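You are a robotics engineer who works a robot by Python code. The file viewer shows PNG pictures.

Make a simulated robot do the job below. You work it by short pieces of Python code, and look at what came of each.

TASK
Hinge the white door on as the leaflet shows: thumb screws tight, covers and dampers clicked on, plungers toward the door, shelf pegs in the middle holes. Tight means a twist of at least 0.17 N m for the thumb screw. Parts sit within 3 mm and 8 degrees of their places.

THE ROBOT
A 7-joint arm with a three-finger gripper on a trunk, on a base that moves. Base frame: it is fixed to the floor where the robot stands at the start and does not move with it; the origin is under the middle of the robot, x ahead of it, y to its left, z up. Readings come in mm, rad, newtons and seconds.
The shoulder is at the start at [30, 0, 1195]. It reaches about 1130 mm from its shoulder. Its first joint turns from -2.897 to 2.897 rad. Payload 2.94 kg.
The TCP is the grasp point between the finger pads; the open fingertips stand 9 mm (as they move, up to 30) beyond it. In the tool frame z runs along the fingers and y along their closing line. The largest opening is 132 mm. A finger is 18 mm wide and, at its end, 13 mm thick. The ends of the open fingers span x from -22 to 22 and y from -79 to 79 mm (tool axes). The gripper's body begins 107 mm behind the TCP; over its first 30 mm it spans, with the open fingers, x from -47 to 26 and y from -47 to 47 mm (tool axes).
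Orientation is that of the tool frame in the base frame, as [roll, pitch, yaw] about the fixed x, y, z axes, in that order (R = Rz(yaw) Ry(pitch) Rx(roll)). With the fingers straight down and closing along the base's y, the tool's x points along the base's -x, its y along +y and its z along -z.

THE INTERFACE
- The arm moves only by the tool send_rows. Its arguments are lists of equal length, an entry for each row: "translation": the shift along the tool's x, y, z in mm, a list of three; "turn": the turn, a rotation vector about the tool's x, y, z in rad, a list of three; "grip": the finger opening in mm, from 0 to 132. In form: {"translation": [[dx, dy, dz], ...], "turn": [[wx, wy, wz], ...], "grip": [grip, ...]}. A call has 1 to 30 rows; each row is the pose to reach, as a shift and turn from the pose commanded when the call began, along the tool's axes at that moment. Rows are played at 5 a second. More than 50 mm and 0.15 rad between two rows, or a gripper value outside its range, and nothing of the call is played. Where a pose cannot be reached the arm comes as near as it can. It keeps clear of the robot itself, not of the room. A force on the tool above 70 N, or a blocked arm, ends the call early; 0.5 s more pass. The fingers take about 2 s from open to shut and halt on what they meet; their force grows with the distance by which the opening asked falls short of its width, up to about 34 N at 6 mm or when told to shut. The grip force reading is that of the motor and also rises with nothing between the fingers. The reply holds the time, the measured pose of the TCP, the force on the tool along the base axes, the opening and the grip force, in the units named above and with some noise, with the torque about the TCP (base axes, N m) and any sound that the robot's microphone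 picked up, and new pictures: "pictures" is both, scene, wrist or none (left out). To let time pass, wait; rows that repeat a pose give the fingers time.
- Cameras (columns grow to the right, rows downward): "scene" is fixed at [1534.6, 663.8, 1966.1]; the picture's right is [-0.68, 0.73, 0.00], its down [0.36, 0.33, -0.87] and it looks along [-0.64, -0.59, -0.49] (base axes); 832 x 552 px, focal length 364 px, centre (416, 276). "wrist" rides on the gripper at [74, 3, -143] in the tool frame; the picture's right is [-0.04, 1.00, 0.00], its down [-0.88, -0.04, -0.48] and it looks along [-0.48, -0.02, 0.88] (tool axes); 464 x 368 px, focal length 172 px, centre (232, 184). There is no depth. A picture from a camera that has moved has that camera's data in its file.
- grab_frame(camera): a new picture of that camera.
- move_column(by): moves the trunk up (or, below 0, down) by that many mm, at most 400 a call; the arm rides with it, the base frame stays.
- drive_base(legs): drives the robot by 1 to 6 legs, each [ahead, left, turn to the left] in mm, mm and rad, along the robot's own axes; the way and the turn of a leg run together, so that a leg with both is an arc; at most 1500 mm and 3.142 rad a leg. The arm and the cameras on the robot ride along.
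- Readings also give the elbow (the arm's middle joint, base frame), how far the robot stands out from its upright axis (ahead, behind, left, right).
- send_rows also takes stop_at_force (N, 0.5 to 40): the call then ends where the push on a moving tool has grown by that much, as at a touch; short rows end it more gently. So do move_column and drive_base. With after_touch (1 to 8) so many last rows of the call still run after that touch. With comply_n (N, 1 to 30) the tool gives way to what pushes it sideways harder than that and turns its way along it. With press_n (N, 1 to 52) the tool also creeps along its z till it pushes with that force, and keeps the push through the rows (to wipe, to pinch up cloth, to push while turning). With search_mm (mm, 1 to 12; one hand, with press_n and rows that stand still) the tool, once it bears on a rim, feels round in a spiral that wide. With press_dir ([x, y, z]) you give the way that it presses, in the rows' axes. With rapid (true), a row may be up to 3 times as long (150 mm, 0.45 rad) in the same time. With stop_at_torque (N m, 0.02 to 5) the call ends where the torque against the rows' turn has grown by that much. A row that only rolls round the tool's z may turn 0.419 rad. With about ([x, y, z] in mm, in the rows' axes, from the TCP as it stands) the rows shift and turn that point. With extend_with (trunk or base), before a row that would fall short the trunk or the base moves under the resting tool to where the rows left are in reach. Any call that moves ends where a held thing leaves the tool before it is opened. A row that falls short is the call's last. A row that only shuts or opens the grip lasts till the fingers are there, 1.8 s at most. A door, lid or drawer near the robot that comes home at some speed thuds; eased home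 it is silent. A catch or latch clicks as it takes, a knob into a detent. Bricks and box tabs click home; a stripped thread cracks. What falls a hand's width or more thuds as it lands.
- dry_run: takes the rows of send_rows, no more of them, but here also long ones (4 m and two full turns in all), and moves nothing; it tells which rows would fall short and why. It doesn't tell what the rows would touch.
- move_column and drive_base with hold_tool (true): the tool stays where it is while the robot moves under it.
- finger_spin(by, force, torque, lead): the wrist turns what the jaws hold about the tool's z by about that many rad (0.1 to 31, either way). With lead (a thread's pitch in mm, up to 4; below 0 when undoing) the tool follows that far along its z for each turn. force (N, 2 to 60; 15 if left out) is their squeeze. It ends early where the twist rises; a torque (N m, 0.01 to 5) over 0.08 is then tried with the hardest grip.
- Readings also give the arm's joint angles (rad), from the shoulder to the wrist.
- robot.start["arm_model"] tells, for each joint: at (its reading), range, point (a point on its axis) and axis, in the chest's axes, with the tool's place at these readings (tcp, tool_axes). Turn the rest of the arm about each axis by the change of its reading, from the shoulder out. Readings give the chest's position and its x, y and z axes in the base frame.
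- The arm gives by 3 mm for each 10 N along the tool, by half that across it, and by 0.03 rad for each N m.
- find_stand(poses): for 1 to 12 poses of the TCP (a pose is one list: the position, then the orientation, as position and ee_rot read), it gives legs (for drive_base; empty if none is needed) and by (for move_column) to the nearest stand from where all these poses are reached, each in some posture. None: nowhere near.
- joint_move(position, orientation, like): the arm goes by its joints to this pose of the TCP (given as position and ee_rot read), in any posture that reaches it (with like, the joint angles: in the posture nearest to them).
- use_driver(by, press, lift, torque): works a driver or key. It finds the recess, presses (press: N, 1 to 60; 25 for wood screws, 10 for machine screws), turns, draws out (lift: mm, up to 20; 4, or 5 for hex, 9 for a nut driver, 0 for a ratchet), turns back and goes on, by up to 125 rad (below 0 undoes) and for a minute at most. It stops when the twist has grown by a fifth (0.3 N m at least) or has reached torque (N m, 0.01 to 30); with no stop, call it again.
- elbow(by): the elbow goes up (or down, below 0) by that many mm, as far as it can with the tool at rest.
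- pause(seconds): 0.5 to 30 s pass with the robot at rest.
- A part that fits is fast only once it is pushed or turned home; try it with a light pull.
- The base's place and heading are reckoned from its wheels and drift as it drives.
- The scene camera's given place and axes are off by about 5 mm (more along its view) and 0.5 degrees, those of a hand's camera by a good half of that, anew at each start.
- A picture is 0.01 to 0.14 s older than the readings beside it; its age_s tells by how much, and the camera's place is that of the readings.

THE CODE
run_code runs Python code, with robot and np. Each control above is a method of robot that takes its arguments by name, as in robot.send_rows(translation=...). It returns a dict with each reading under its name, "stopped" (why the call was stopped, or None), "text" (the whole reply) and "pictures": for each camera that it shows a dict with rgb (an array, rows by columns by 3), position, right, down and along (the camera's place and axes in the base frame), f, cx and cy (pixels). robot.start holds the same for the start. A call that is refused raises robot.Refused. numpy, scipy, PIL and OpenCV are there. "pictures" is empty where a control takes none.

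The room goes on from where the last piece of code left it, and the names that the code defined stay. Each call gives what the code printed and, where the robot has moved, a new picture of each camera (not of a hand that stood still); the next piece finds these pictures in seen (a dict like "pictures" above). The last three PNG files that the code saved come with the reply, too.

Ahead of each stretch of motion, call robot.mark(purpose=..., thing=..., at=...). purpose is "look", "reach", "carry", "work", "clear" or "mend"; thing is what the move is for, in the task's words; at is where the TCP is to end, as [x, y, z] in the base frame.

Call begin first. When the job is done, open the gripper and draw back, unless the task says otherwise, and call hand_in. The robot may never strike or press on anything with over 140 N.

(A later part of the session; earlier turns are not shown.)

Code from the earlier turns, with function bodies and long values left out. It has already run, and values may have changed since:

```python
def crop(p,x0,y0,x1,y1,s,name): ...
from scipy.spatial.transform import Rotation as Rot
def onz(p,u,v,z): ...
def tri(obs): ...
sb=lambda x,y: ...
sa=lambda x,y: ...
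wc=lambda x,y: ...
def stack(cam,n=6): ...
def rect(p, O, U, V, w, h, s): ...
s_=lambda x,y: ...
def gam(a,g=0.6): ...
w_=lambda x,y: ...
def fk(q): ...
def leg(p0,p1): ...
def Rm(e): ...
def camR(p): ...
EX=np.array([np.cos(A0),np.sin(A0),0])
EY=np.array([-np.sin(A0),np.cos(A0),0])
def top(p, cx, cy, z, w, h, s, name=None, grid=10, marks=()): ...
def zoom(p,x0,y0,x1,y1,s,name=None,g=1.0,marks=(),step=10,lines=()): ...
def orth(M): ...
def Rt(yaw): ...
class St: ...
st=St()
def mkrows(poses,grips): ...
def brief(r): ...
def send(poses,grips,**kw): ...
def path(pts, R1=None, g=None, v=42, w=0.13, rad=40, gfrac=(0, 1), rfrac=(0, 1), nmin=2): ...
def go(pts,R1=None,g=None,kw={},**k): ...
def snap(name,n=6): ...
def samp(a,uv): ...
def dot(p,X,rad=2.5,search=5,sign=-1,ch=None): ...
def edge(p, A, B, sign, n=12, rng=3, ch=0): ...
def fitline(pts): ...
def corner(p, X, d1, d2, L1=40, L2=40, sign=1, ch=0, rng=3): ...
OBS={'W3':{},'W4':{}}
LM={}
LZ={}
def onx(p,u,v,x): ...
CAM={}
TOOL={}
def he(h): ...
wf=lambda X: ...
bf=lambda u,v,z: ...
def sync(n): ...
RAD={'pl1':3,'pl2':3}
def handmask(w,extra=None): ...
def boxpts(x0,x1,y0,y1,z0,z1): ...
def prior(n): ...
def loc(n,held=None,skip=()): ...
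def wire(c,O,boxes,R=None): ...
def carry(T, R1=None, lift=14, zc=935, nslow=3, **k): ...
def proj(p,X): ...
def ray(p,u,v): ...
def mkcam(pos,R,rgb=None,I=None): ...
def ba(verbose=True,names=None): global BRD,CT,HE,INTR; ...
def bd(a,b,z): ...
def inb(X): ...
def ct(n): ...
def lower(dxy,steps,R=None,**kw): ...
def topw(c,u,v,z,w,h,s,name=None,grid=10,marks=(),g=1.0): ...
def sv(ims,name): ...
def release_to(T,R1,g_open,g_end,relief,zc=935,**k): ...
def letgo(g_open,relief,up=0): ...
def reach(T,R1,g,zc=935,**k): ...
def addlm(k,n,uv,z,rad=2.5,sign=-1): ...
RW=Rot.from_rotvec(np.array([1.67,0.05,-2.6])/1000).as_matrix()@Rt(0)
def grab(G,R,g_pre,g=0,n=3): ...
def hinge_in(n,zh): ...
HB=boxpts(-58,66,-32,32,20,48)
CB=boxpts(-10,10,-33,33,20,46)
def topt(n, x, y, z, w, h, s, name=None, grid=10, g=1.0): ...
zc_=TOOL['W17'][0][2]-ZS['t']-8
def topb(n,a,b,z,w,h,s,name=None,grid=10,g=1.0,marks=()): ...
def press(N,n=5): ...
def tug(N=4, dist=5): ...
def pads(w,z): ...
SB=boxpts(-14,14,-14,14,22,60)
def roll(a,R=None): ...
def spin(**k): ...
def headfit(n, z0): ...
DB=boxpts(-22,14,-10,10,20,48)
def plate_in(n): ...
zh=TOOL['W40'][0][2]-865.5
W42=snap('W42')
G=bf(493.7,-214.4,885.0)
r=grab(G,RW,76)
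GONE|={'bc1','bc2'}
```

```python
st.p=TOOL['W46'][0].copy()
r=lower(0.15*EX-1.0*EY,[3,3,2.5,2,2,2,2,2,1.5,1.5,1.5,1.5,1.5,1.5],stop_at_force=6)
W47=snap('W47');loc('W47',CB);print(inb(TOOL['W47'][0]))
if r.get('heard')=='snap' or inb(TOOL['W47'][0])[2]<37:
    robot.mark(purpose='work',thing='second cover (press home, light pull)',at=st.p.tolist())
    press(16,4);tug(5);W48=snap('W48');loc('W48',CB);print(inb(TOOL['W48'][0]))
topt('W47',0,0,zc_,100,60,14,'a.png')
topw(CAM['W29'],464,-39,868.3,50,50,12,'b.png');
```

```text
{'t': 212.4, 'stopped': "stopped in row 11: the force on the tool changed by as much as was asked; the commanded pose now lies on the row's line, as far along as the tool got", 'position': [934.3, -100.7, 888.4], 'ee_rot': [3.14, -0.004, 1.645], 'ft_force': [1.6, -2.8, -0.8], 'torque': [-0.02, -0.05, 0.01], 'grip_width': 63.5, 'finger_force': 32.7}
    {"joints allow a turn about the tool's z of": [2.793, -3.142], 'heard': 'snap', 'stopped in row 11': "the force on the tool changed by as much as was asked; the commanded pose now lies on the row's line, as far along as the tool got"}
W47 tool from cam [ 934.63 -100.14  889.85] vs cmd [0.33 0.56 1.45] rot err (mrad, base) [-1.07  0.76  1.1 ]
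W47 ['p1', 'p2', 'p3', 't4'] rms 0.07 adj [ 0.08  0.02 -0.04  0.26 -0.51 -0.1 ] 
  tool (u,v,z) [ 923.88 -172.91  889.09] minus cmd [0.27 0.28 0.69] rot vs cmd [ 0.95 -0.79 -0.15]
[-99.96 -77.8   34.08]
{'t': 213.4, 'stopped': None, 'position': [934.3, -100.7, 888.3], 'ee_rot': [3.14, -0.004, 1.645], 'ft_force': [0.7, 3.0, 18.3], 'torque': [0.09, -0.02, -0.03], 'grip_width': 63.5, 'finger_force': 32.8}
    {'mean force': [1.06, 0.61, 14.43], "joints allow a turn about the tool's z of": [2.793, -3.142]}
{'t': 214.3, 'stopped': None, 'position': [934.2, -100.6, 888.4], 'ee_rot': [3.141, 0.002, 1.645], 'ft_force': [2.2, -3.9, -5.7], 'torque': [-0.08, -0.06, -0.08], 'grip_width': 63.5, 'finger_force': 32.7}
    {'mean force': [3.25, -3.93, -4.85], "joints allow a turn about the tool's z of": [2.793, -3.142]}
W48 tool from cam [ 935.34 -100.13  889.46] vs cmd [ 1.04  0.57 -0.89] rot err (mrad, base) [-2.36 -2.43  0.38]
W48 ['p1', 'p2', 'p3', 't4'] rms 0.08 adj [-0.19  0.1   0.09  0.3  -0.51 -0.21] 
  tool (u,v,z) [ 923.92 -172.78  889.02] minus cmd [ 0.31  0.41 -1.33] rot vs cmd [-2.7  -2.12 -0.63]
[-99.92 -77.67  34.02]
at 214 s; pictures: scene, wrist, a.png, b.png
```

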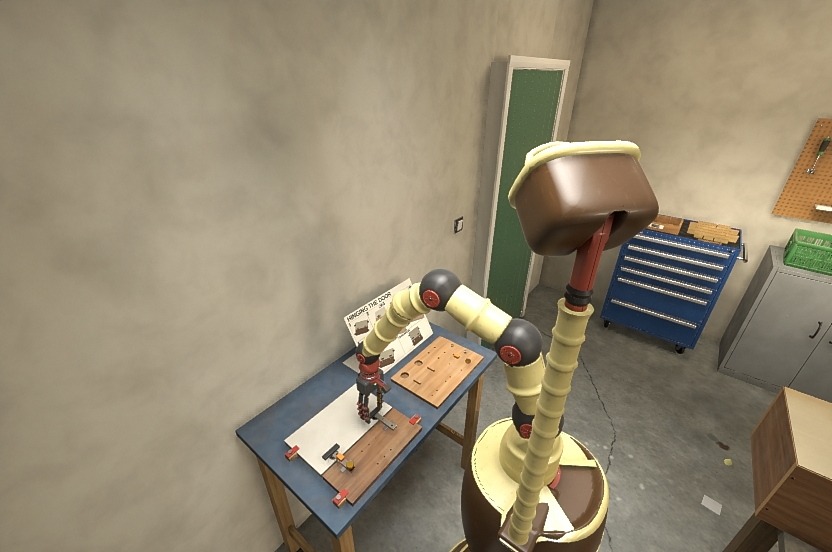

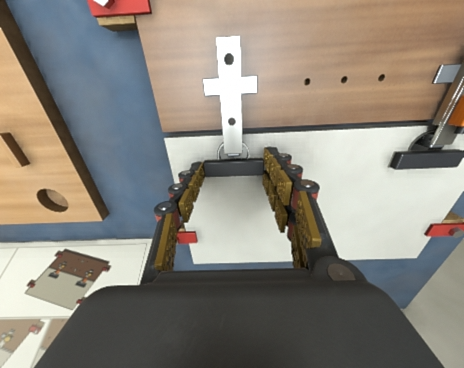

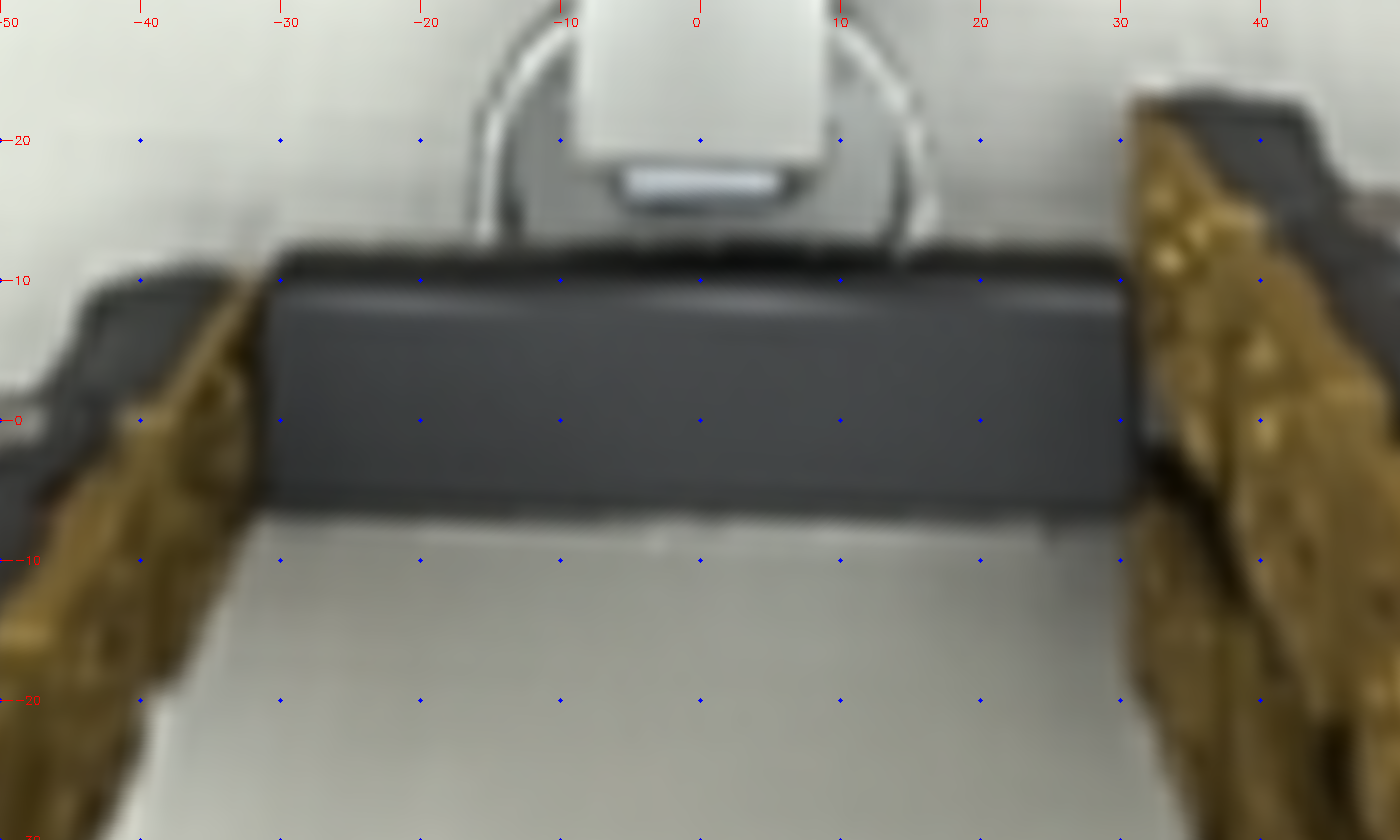

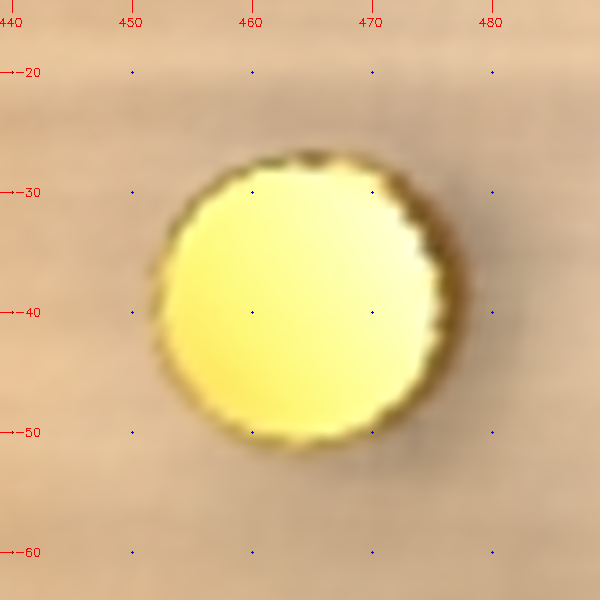

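```python
st.p=TOOL['W48'][0]+[-0.3,0.5,2.2]
robot.mark(purpose='clear',thing='second cover',at=st.p.tolist())
letgo(74,0)
G=bf(463.6,-39.3,893.2)
robot.mark(purpose='reach',thing='second thumb screw',at=G.tolist())
reach(G+[0,0,14],RW,38,zc=940)
W49=snap('W49');loc('W49')
topw(CAM['W49'],450,-70,868.3,110,110,9,'a.png');
```

```text
{'t': 215.9, 'stopped': None, 'position': [936.2, -99.6, 887.2], 'ee_rot': [-3.14, -0.001, 1.644], 'ft_force': [0.1, 0.7, -0.4], 'torque': [-0.01, 0.0, -0.01], 'grip_width': 73.8, 'finger_force': 0.2}
    {'mean force': [-0.29, -0.62, 0.48], "joints allow a turn about the tool's z of": [2.793, -3.142]}
{'t': 220.1, 'stopped': None, 'position': [466.2, -2.6, 906.2], 'ee_rot': [3.139, -0.004, 1.648], 'ft_force': [-0.7, -0.4, -0.2], 'torque': [0.0, -0.01, 0.0], 'grip_width': 38.3, 'finger_force': 0.1}
    {"joints allow a turn about the tool's z of": [3.665, -2.269]}
W49 tool from cam [464.6   -2.59 906.08] vs cmd [-0.66  0.47 -1.12] rot err (mrad, base) [ 1.41 -1.85  0.96]
W49 ['t2', 'th1', 'th2', 'tc1', 'th3', 'th4'] rms 0.19 adj [-0.12  0.85  0.39  0.68 -0.72  0.25] 
  tool (u,v,z) [463.73 -37.99 906.53] minus cmd [ 0.13  1.31 -0.67] rot vs cmd [ 2.64 -2.8   1.63]
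at 220 s; pictures: scene, wrist, a.png
```

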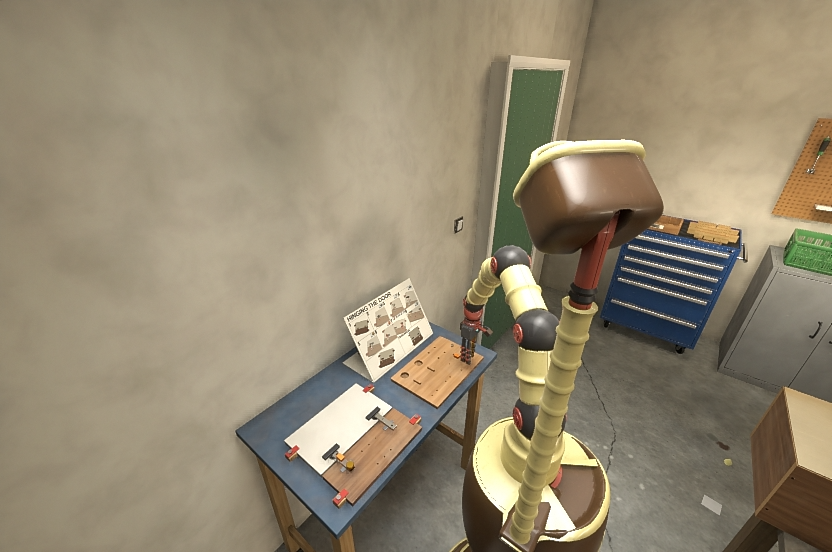

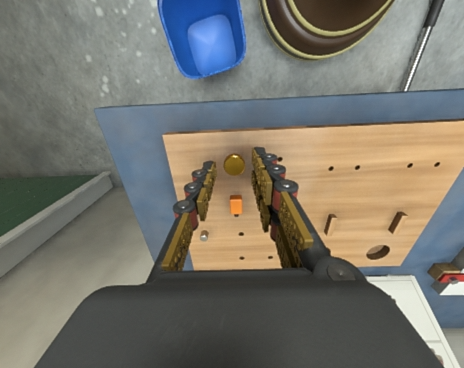

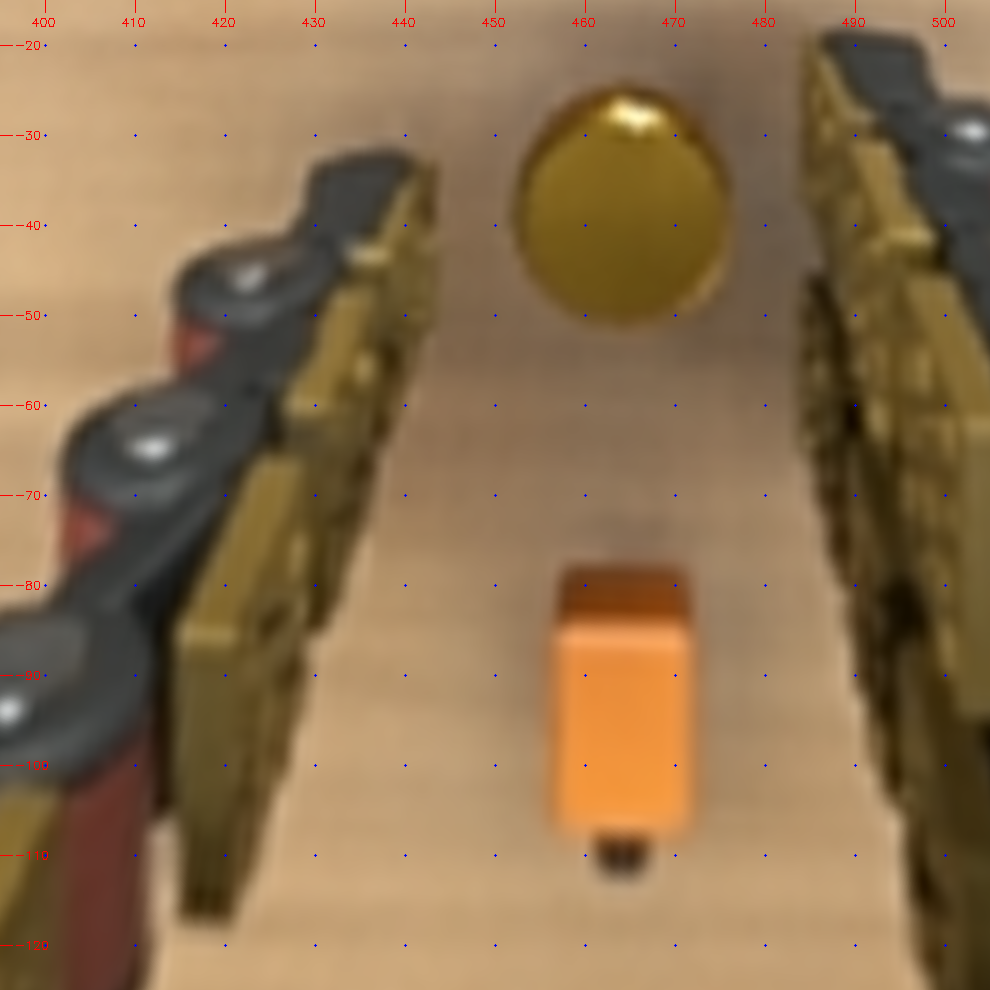

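```python
st.p=TOOL['W49'][0].copy()
G=bf(463.8,-39.2,893.0)
r=grab(G,RW,38)
W50=snap('W50');loc('W50',SB)
zs_=TOOL['W50'][0][2]-868.3;print(zs_)
assert 22.5<r['grip_width']<25 and r['finger_force']>25
st.p=TOOL['W50'][0].copy()
LM['bhd']=bd(-99.6,-28.2,12.8);LZ['bhd']='h';RAD['bhd']=3
robot.mark(purpose='carry',thing='second thumb screw',at=bd(-100,17.9,54).tolist())
carry(bd(-100,17.9,73),lift=24,zc=952,nslow=4)
W51=snap('W51');loc('W51',SB,skip=['bhd']);print(inb(TOOL['W51'][0]))
topt('W51',0,0,zs_,60,60,14,'a.png')
topb('W51',-100,0,12.8,60,80,12,'b.png',marks=[(-100,18),(-100,-28)]);
```

```text
{'t': 223.0, 'stopped': None, 'position': [465.0, -3.2, 894.2], 'ee_rot': [-3.139, 0.0, 1.648], 'ft_force': [0.0, -0.2, -0.2], 'torque': [0.01, -0.04, -0.01], 'grip_width': 23.9, 'finger_force': 33.9}
    {'mean force': [0.07, -0.18, 0.0], "joints allow a turn about the tool's z of": [3.665, -2.269]}
W50 tool from cam [465.57  -2.74 894.  ] vs cmd [0.12 0.2  1.  ] rot err (mrad, base) [-3.14  3.01  0.48]
W50 ['t2', 'th1', 'th2', 'tc1', 'ts1', 'th3', 'th4'] rms 0.21 adj [ 0.47  0.35 -0.39  0.96 -0.66  0.46] 
  tool (u,v,z) [464.13 -38.9  893.71] minus cmd [0.33 0.3  0.71] rot vs cmd [-1.55  2.11  1.61]
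25.407847828502213
{'t': 227.6, 'stopped': None, 'position': [926.9, -6.6, 928.1], 'ee_rot': [3.141, -0.004, 1.645], 'ft_force': [-0.9, 0.3, -0.5], 'torque': [0.0, 0.05, 0.03], 'grip_width': 23.9, 'finger_force': 33.8}
    {"joints allow a turn about the tool's z of": [2.793, -3.142]}
W51 tool from cam [926.49  -6.29 927.27] vs cmd [-0.77 -1.31 -0.73] rot err (mrad, base) [1.39 0.57 1.51]
W51 ['p1', 'p2', 'p3', 'q1', 'q2', 'q3', 't3', 't4', 'th1', 'th2'] rms 0.11 adj [ 0.64  0.36  0.53  0.48 -0.6   0.14] 
  tool (u,v,z) [924.04 -78.32 928.21] minus cmd [-0.02 -1.11  0.21] rot vs cmd [ 2.36 -0.49  0.29]
[-100.02   16.79   73.21]
at 228 s; pictures: scene, wrist, a.png, b.png
```

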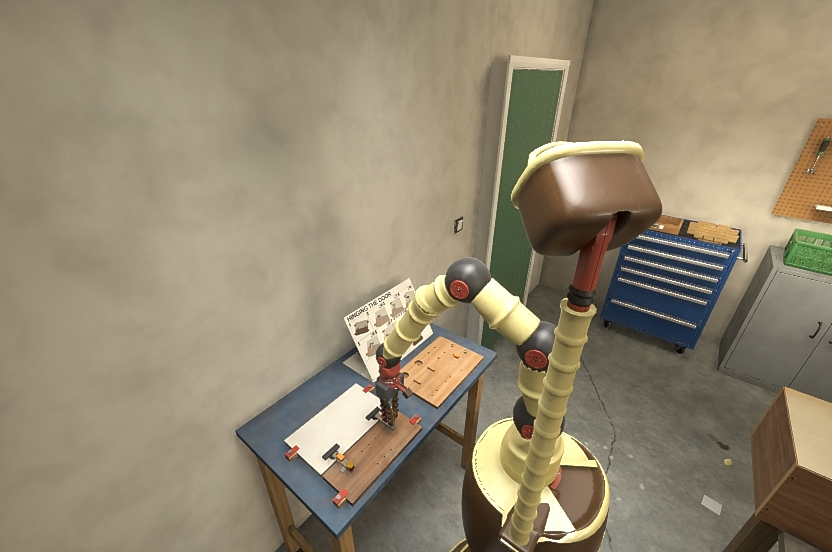

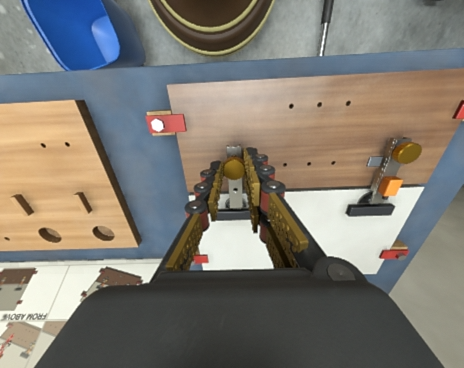

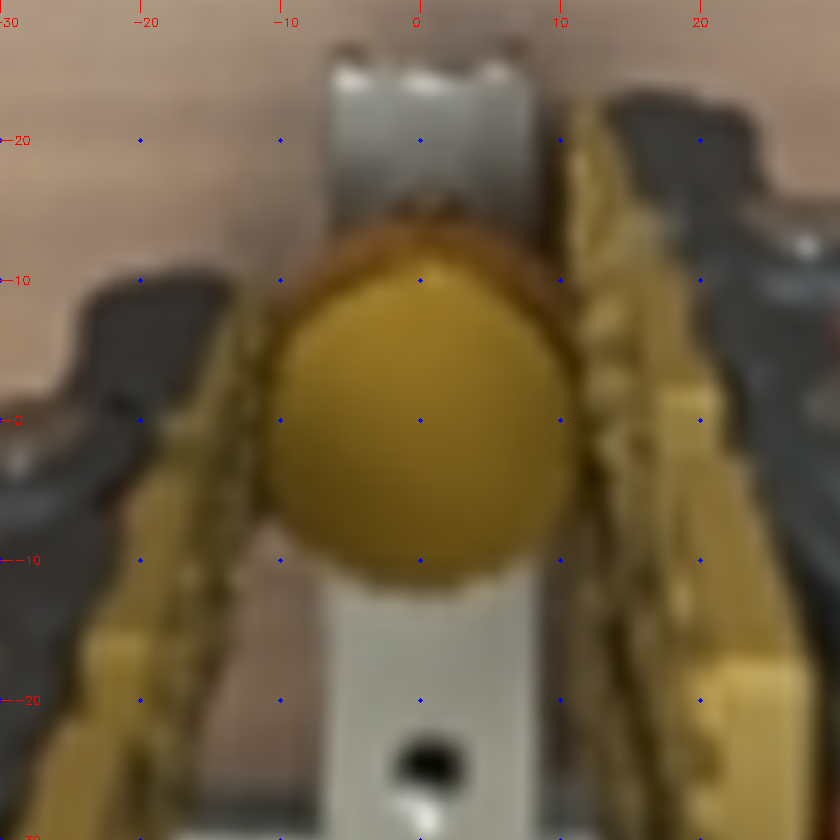

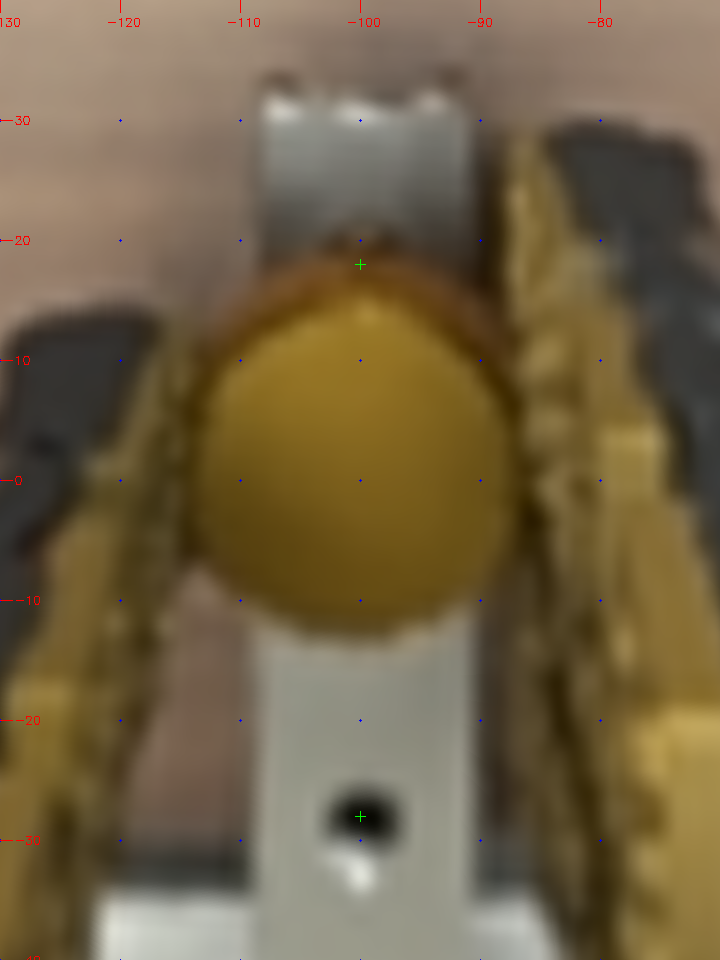

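```python
GONE.add('bhd')
st.p=TOOL['W51'][0].copy()
r=lower(-0.1*EX+1.2*EY,[1.5,2,2,2,2,2,2,2,2,2,1.5,1.5,1.5,1.5],stop_at_force=4)
W52=snap('W52');loc('W52',SB);z=inb(TOOL['W52'][0]);print(z)
if 53<z[2]<56.5:
    robot.mark(purpose='work',thing='second thumb screw (turn in)',at=bd(-100,18,52).tolist())
    angs=[0,0,.15,.45,.8,1.15,1.5,1.85,2.2,2.45,2.6]
    r=send([(st.p,roll(a)) for a in angs],[0]*len(angs),press_n=5,stop_at_torque=0.2)
    W53=snap('W53');loc('W53',SB);print(inb(TOOL['W53'][0]))
    topt('W53',0,0,zs_,60,60,14,'a.png');
```

```text
{'t': 230.4, 'stopped': "stopped in row 12: the force on the tool changed by as much as was asked; the commanded pose now lies on the row's line, as far along as the tool got", 'position': [927.5, -5.2, 908.6], 'ee_rot': [-3.137, -0.005, 1.646], 'ft_force': [-1.4, 0.4, -0.9], 'torque': [0.0, 0.1, -0.03], 'grip_width': 23.7, 'finger_force': 34.0}
    {"joints allow a turn about the tool's z of": [2.793, -3.142], 'stopped in row 12': "the force on the tool changed by as much as was asked; the commanded pose now lies on the row's line, as far along as the tool got"}
W52 tool from cam [925.79  -5.51 907.92] vs cmd [-1.71 -0.31 -0.68] rot err (mrad, base) [ 1.98  4.59 -0.14]
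W52 ['p1', 'p2', 'p3', 'q1', 'q2', 'q3', 't3', 't4', 'th1', 'th2'] rms 0.11 adj [ 0.65  0.31  0.7   0.52 -1.49 -0.51] 
  tool (u,v,z) [924.08 -77.29 908.96] minus cmd [-0.19  0.17  0.36] rot vs cmd [ 2.99  3.26 -0.66]
[-99.98  17.82  53.96]
{'t': 233.3, 'stopped': None, 'position': [926.3, -4.5, 909.2], 'ee_rot': [-3.138, 0.0, -0.953], 'ft_force': [1.5, 2.9, 4.4], 'torque': [0.06, 0.02, 0.02], 'grip_width': 23.7, 'finger_force': 33.5}
    {"joints allow a turn about the tool's z of": [0.175, -5.76]}
W53 tool from cam [928.13  -4.01 909.25] vs cmd [1.83 0.49 0.05] rot err (mrad, base) [ 1.05 -2.99 -1.52]
W53 ['p1', 'p2', 'p3', 'q1', 'q2', 'q3', 'd1', 'th1', 'th2', 'ts1', 'th3', 'th4', 'td1'] rms 0.12 adj [ 0.19 -0.86 -0.21 -1.01  2.01  0.65] 
  tool (u,v,z) [924.19 -77.37 909.02] minus cmd [ 1.05 -0.7  -0.18] rot vs cmd [-0.28 -0.98  0.29]
[-99.87  17.75  54.01]
at 233 s; pictures: scene, wrist, a.png
```

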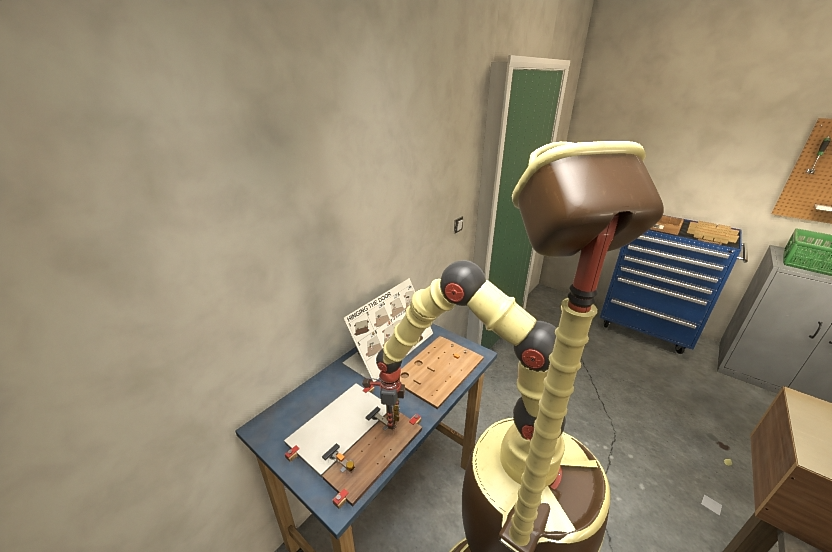

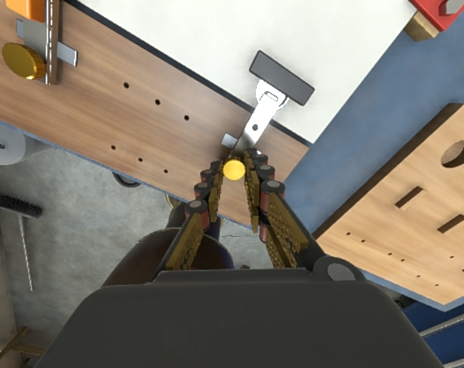

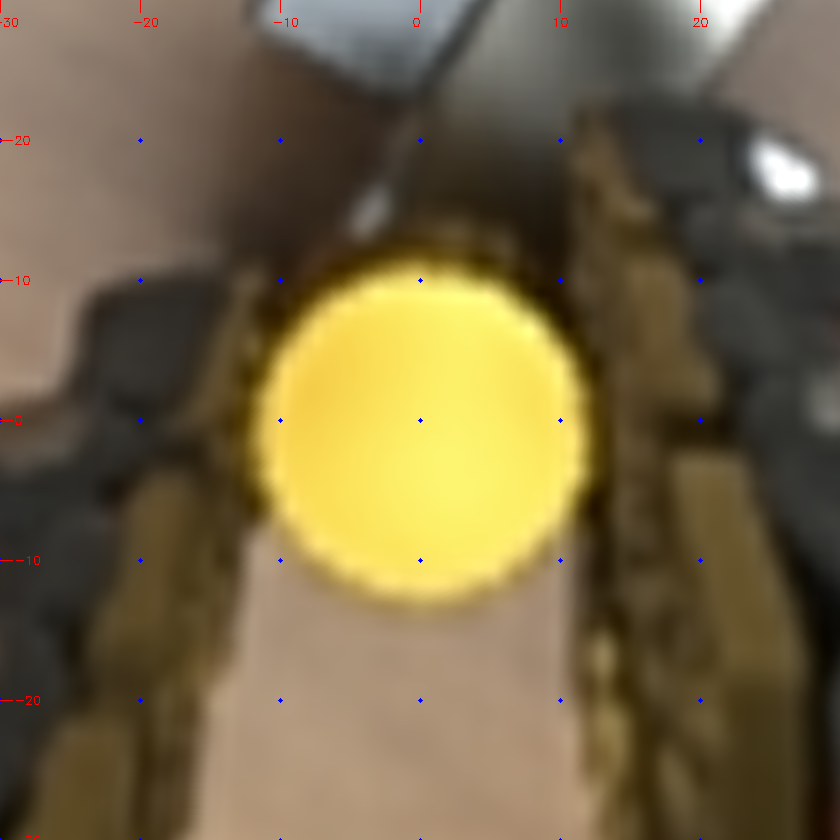

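```python
r=spin(by=30,force=15,torque=0.25,lead=0.8)
print(r['text'])
W54=snap('W54');loc('W54',SB);print(inb(TOOL['W54'][0]))
t,R=TOOL['W54'];zz=inb(t)[2]-26.3;print('axis in tool',R.T@(bd(-99.9,17.9,26.3)-t))
topt('W54',0,0,zz,60,60,14,'a.png');
```

```text
{'t': 302.6, 'stopped': 'the twist at the wrist rose to the torque asked for', 'position': [929.1, -4.7, 902.5], 'ee_rot': [-3.134, -0.004, -3.026], 'ft_force': [0.7, -0.1, -0.2], 'torque': [0.01, -0.02, -0.01], 'grip_width': 35.3, 'finger_force': 0.0}
    {'mean force': [0.03, -0.56, -0.57], 'fingers rolled': 22.951, 'strokes': 11}
t: 302.6
position: [929.1, -4.7, 902.5]
ee_rot: [-3.134, -0.004, -3.026]
ft_force: [0.7, -0.1, -0.2]
mean force: [0.03, -0.56, -0.57]
torque: [0.01, -0.02, -0.01]
grip_width: 35.3
finger_force: 0.0
joint angles: [-0.148, 0.178, 0.705, 1.796, -0.009, 0.452, -1.456]
elbow: [879.4, 219.9, 1524.5]
trunk travel left (down, up): [-258.0, 282.0]
robot x, y, heading: [824.9, 477.4, -1.496]
stands out: [547.0, 293.0, 270.0, 270.0]
chest position: [824.9, 475.8, 1193.4]
chest axes: [[0.0741, -0.9972, -0.0041], [0.9972, 0.0741, -0.0014], [0.0017, -0.004, 1.0]]
fingers rolled: 22.951
strokes: 11
stopped: the twist at the wrist rose to the torque asked for
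W54 tool from cam [927.38  -5.04 902.92] vs cmd [-1.72 -0.34  0.42] rot err (mrad, base) [1.78 1.73 1.66]
W54 ['p1', 'p2', 'p3', 'd1'] rms 0.08 adj [-1.33 -0.29 -0.15 -0.06  0.48 -0.59] 
  tool (u,v,z) [923.68 -77.37 902.55] minus cmd [-2.22 -0.29  0.05] rot vs cmd [0.83 1.35 0.24]
[-100.37   17.74   47.55]
axis in tool [-0.59  0.28 21.25]
at 303 s; pictures: scene, wrist, a.png
```

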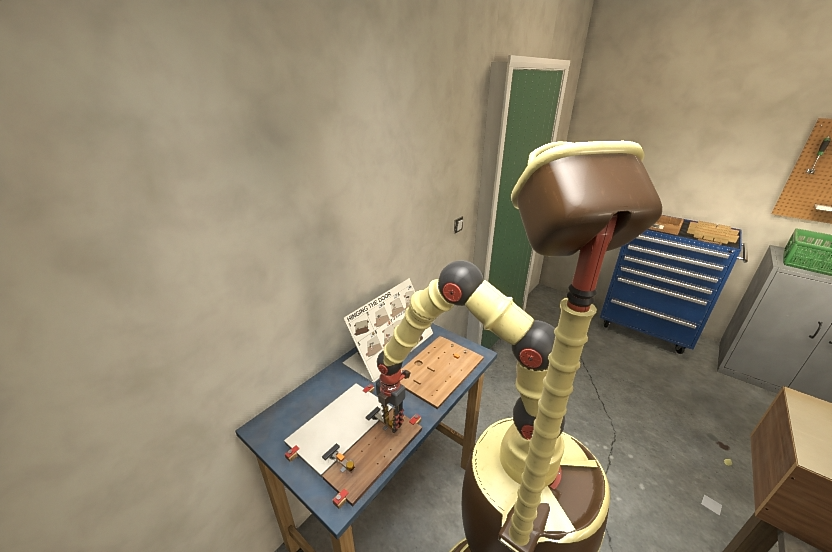

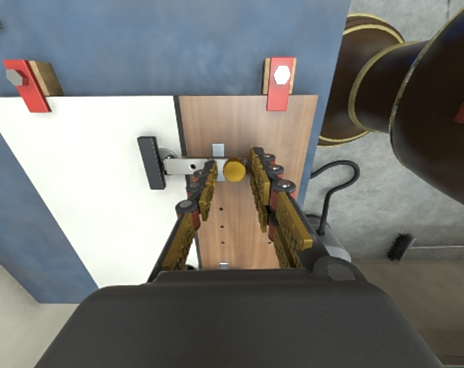

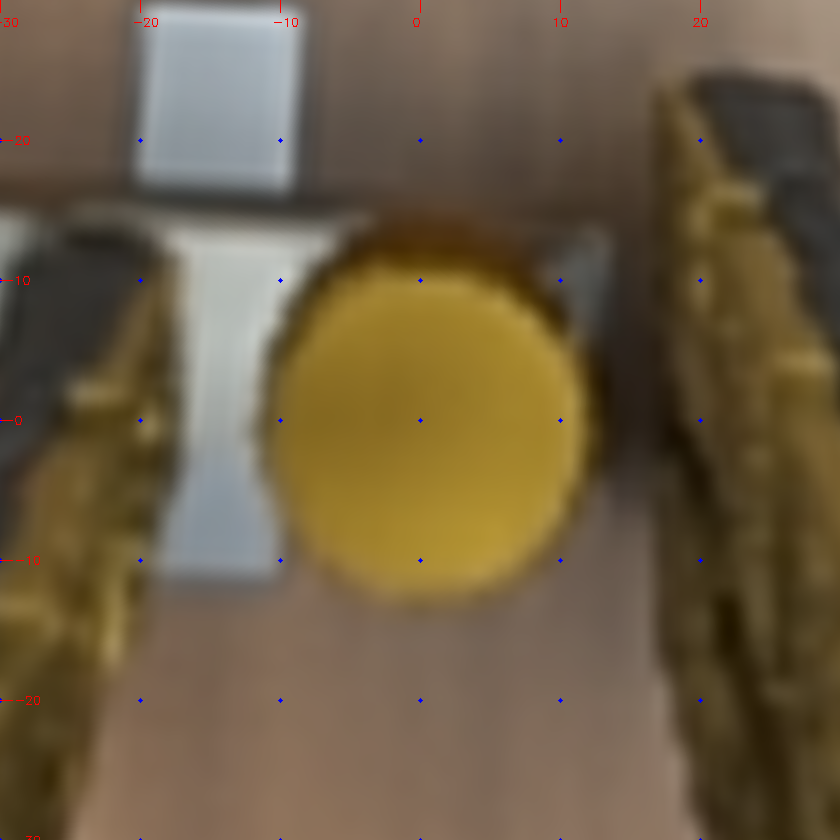

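```python
st.p,st.R=TOOL['W54'][0].copy(),TOOL['W54'][1].copy();st.g=35.5
G=bf(464.0,-98.0,889.5)
robot.mark(purpose='reach',thing='second damper',at=G.tolist())
reach(G+[0,0,16],RW,30,zc=945)
W55=snap('W55');loc('W55')
sv([topw(CAM[n],464,-100,866.2,50,60,10) for n in('W55','W16')],'a.png')
sv([topw(CAM[n],424,-120,866,40,110,8) for n in('W55','W16','W39','W5')],'b.png')
```

```text
{'t': 307.3, 'stopped': None, 'position': [471.3, -61.1, 904.7], 'ee_rot': [3.138, 0.004, 1.651], 'ft_force': [0.0, -0.3, -0.1], 'torque': [0.0, 0.01, -0.03], 'grip_width': 29.1, 'finger_force': 0.1}
    {"joints allow a turn about the tool's z of": [3.665, -2.269]}
W55 tool from cam [471.96 -61.01 903.5 ] vs cmd [ 1.73  0.54 -2.  ] rot err (mrad, base) [-3.   -1.96  5.66]
W55 ['t4', 't2', 'th1', 'tc1', 'ts1', 'th3', 'th4'] rms 0.25 adj [ 0.16 -0.1   0.37  0.43 -0.9   0.26] 
  tool (u,v,z) [465.59 -97.73 904.47] minus cmd [ 1.59  0.27 -1.03] rot vs cmd [-3.76 -3.86  5.49]
at 307 s; pictures: scene, wrist, a.png, b.png
```

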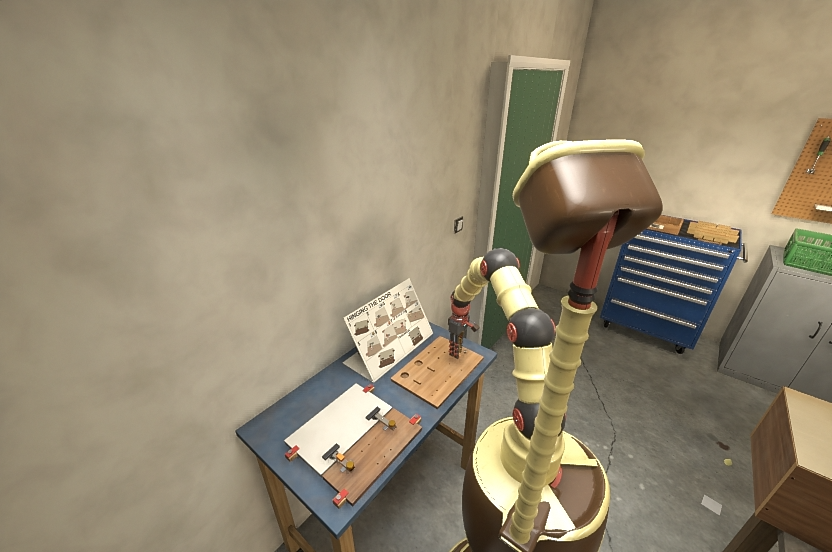

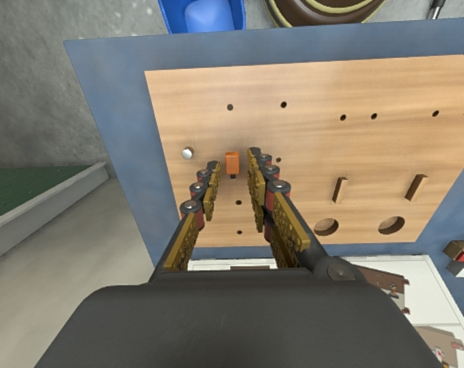

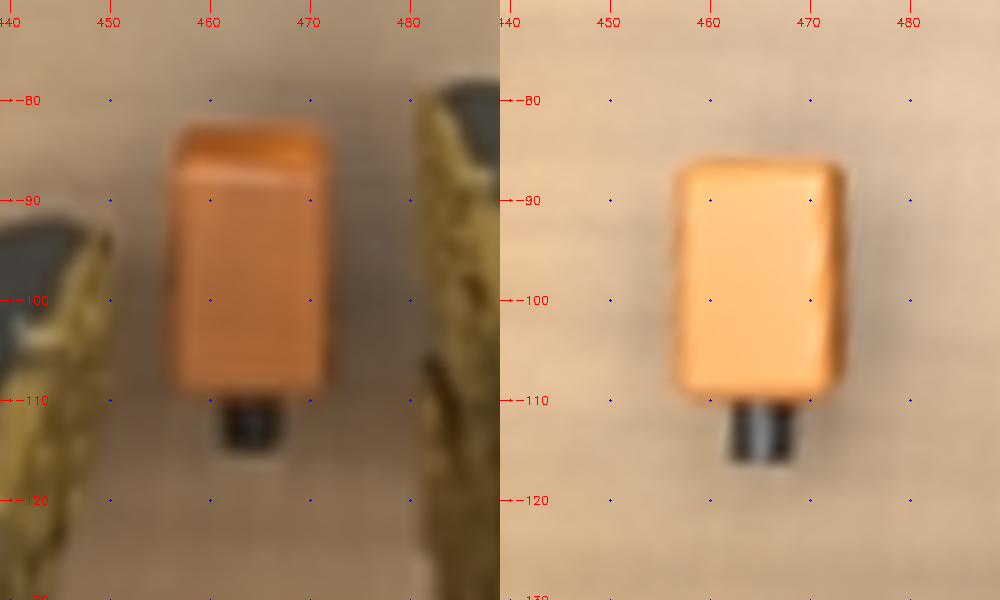

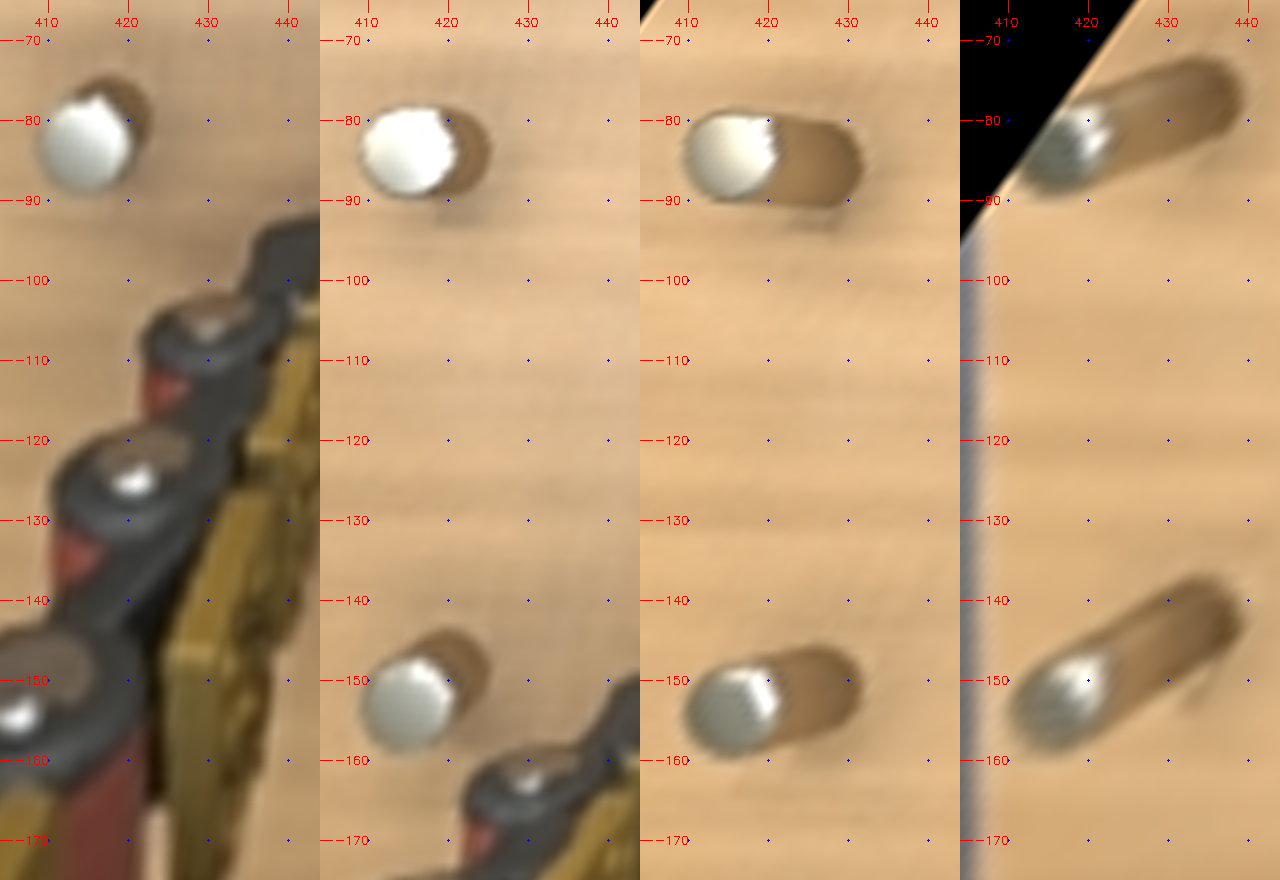

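```python
addlm('ts2','W55',(230,107),'t',3)
st.p=TOOL['W55'][0].copy();st.R=Rot.from_rotvec(np.array([-2.5,-2.2,3.5])/1000).as_matrix()@RW
G=bf(464.1,-98.6,889.4)
r=grab(G,RW,30)
W56=snap('W56');loc('W56',DB)
zd_=TOOL['W56'][0][2]-866.2;print(zd_)
assert 15<r['grip_width']<17 and r['finger_force']>25
st.p=TOOL['W56'][0].copy()
robot.mark(purpose='carry',thing='second damper',at=bd(-99.7,-27.9,49.3).tolist())
carry(bd(-99.7,-27.9,66),RW,lift=16,zc=950)
W57=snap('W57');loc('W57',DB);print(inb(TOOL['W57'][0]))
sv([topt('W57',0,0,zd_,50,60,14),topt('W32',0,0,23.1,50,60,14)],'a.png')
topb('W57',-100,-20,12.8,80,120,9,'b.png',marks=[(-100,18),(-100,-28)]);print(inb(TOOL['W32'][0]))
```

```text
ts2 [464.1  -39.32 853.14] 45
{'t': 309.2, 'stopped': None, 'position': [469.9, -62.5, 888.2], 'ee_rot': [3.137, -0.001, 1.642], 'ft_force': [0.0, 0.1, 0.4], 'torque': [0.0, -0.03, 0.0], 'grip_width': 16.1, 'finger_force': 33.5}
    {'mean force': [0.32, -0.45, -0.02], "joints allow a turn about the tool's z of": [3.665, -2.269]}
W56 tool from cam [469.92 -60.99 888.74] vs cmd [-0.45  1.14 -0.66] rot err (mrad, base) [ 2.13 -6.3  -1.97]
W56 ['t4', 't2', 'th1', 'ts1', 'th3', 'th4', 'ts2'] rms 0.23 adj [-0.13 -0.45  0.16 -1.   -0.95  0.25] 
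  tool (u,v,z) [463.5  -98.62 888.63] minus cmd [-0.6  -0.02 -0.77] rot vs cmd [-0.1  -6.37 -2.84]
22.42844761574986
{'t': 314.0, 'stopped': None, 'position': [930.7, -51.7, 921.2], 'ee_rot': [3.139, -0.001, 1.642], 'ft_force': [0.1, -0.2, 0.6], 'torque': [0.0, 0.01, -0.02], 'grip_width': 16.1, 'finger_force': 33.9}
    {"joints allow a turn about the tool's z of": [2.793, -3.142]}
W57 tool from cam [929.47 -51.63 921.85] vs cmd [-1.56 -1.01  0.84] rot err (mrad, base) [ 1.88 -3.24 -3.48]
W57 ['p1', 'p2', 'p3', 'q1', 'q2', 'q3', 't3', 't4', 'th1', 'th2'] rms 0.14 adj [ 0.29 -0.02  0.06  0.56 -1.41 -0.1 ] 
  tool (u,v,z) [ 923.52 -124.02  921.58] minus cmd [-0.74 -1.01  0.58] rot vs cmd [ 1.26 -4.3  -3.94]
[-100.43  -28.91   66.58]
[100.19 -27.56  49.35]
at 314 s; pictures: scene, wrist, a.png, b.png
```

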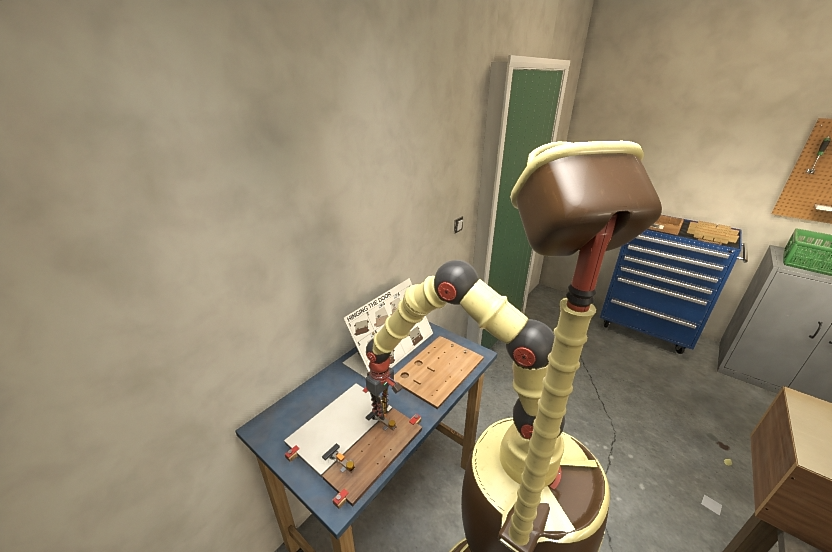

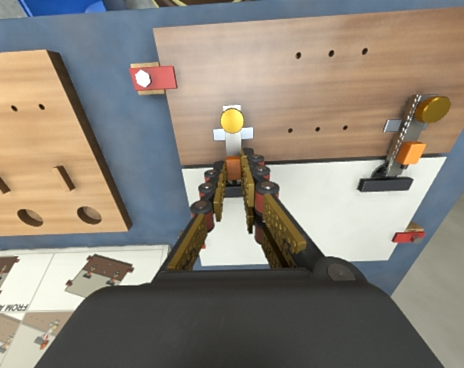

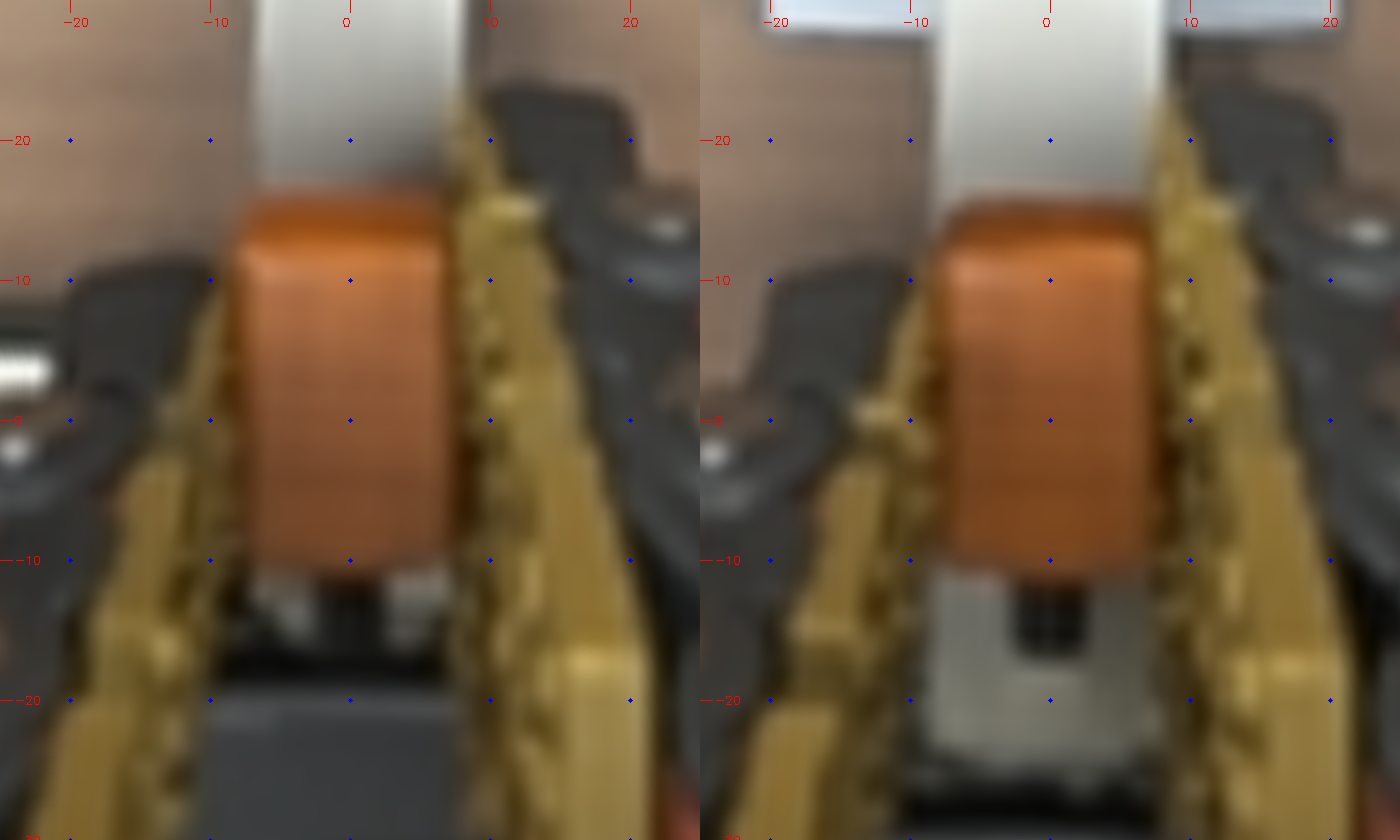

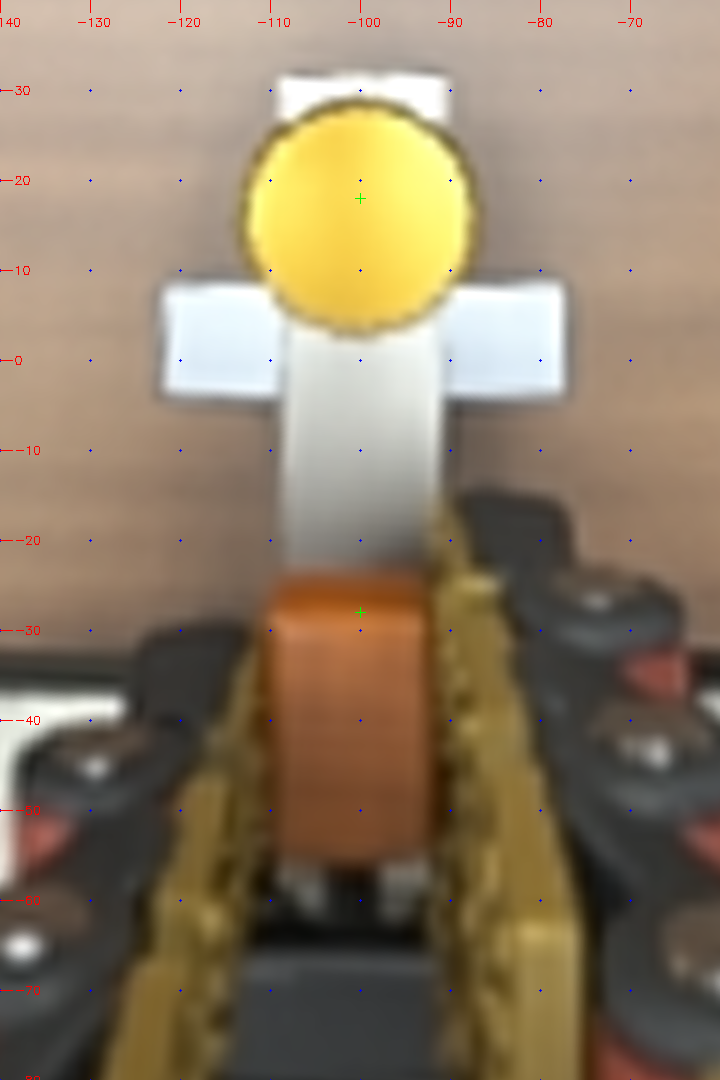

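```python
st.p=TOOL['W57'][0].copy()
r=lower(0.7*EX+1.0*EY,[2.5,2.5,2,2,2,2,2,1.5,1.5,1.5,1.5,1.5,1.5],stop_at_force=6)
W58=snap('W58');loc('W58',DB);print(inb(TOOL['W58'][0]))
if r.get('heard')=='snap' or inb(TOOL['W58'][0])[2]<51:
    robot.mark(purpose='work',thing='second damper (press home, light pull)',at=st.p.tolist())
    press(15,4);tug(5);W59=snap('W59');loc('W59',DB);print(inb(TOOL['W59'][0]))
topt('W58',0,0,zd_,60,60,14,'a.png');
```

```text
{'t': 316.7, 'stopped': "stopped in row 11: the force on the tool changed by as much as was asked; the commanded pose now lies on the row's line, as far along as the tool got", 'position': [930.7, -51.4, 903.2], 'ee_rot': [3.141, 0.0, 1.642], 'ft_force': [-1.0, 0.4, -1.0], 'torque': [-0.01, 0.01, 0.01], 'grip_width': 16.1, 'finger_force': 33.7}
    {"joints allow a turn about the tool's z of": [2.793, -3.142], 'heard': 'snap', 'stopped in row 11': "the force on the tool changed by as much as was asked; the commanded pose now lies on the row's line, as far along as the tool got"}
W58 tool from cam [930.82 -49.58 902.37] vs cmd [ 0.12  1.82 -0.83] rot err (mrad, base) [ 0.18 -3.08 -3.79]
W58 ['p1', 'p2', 'p3', 'q1', 'q2', 'q3', 't4', 'th2'] rms 0.07 adj [ 0.32  0.01  0.91  0.17 -0.34 -0.35] 
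  tool (u,v,z) [ 924.32 -122.88  903.7 ] minus cmd [0.46 0.88 0.5 ] rot vs cmd [-0.55 -2.2  -4.34]
[-99.63 -27.77  48.7 ]
{'t': 317.7, 'stopped': None, 'position': [930.7, -51.5, 903.2], 'ee_rot': [3.141, -0.002, 1.642], 'ft_force': [-3.4, 6.2, 17.9], 'torque': [0.11, 0.06, -0.01], 'grip_width': 16.1, 'finger_force': 34.2}
    {'mean force': [-2.11, 4.43, 14.46], "joints allow a turn about the tool's z of": [2.793, -3.142]}
{'t': 319.3, 'stopped': None, 'position': [932.6, -49.5, 906.2], 'ee_rot': [3.139, 0.001, 1.642], 'ft_force': [-0.1, -0.7, -0.3], 'torque': [0.01, 0.04, 0.0], 'grip_width': 16.1, 'finger_force': 33.7}
    {'mean force': [-0.4, 0.33, -0.76], "joints allow a turn about the tool's z of": [2.793, -3.142], 'heard': 'pop'}
W59 tool from cam [931.88 -49.85 905.31] vs cmd [1.18 1.65 0.06] rot err (mrad, base) [-0.35 -3.49 -2.51]
W59 ['p1', 'p2', 'p3', 'q1', 'q2', 'q3', 't4', 'th2'] rms 0.08 adj [-0.6  -0.28  0.82  0.23  0.13 -0.99] 
  tool (u,v,z) [ 924.92 -122.4   906.58] minus cmd [1.06 1.47 1.33] rot vs cmd [-1.19 -2.96 -4.34]
[-99.04 -27.28  51.58]
at 319 s; pictures: scene, wrist, a.png
```

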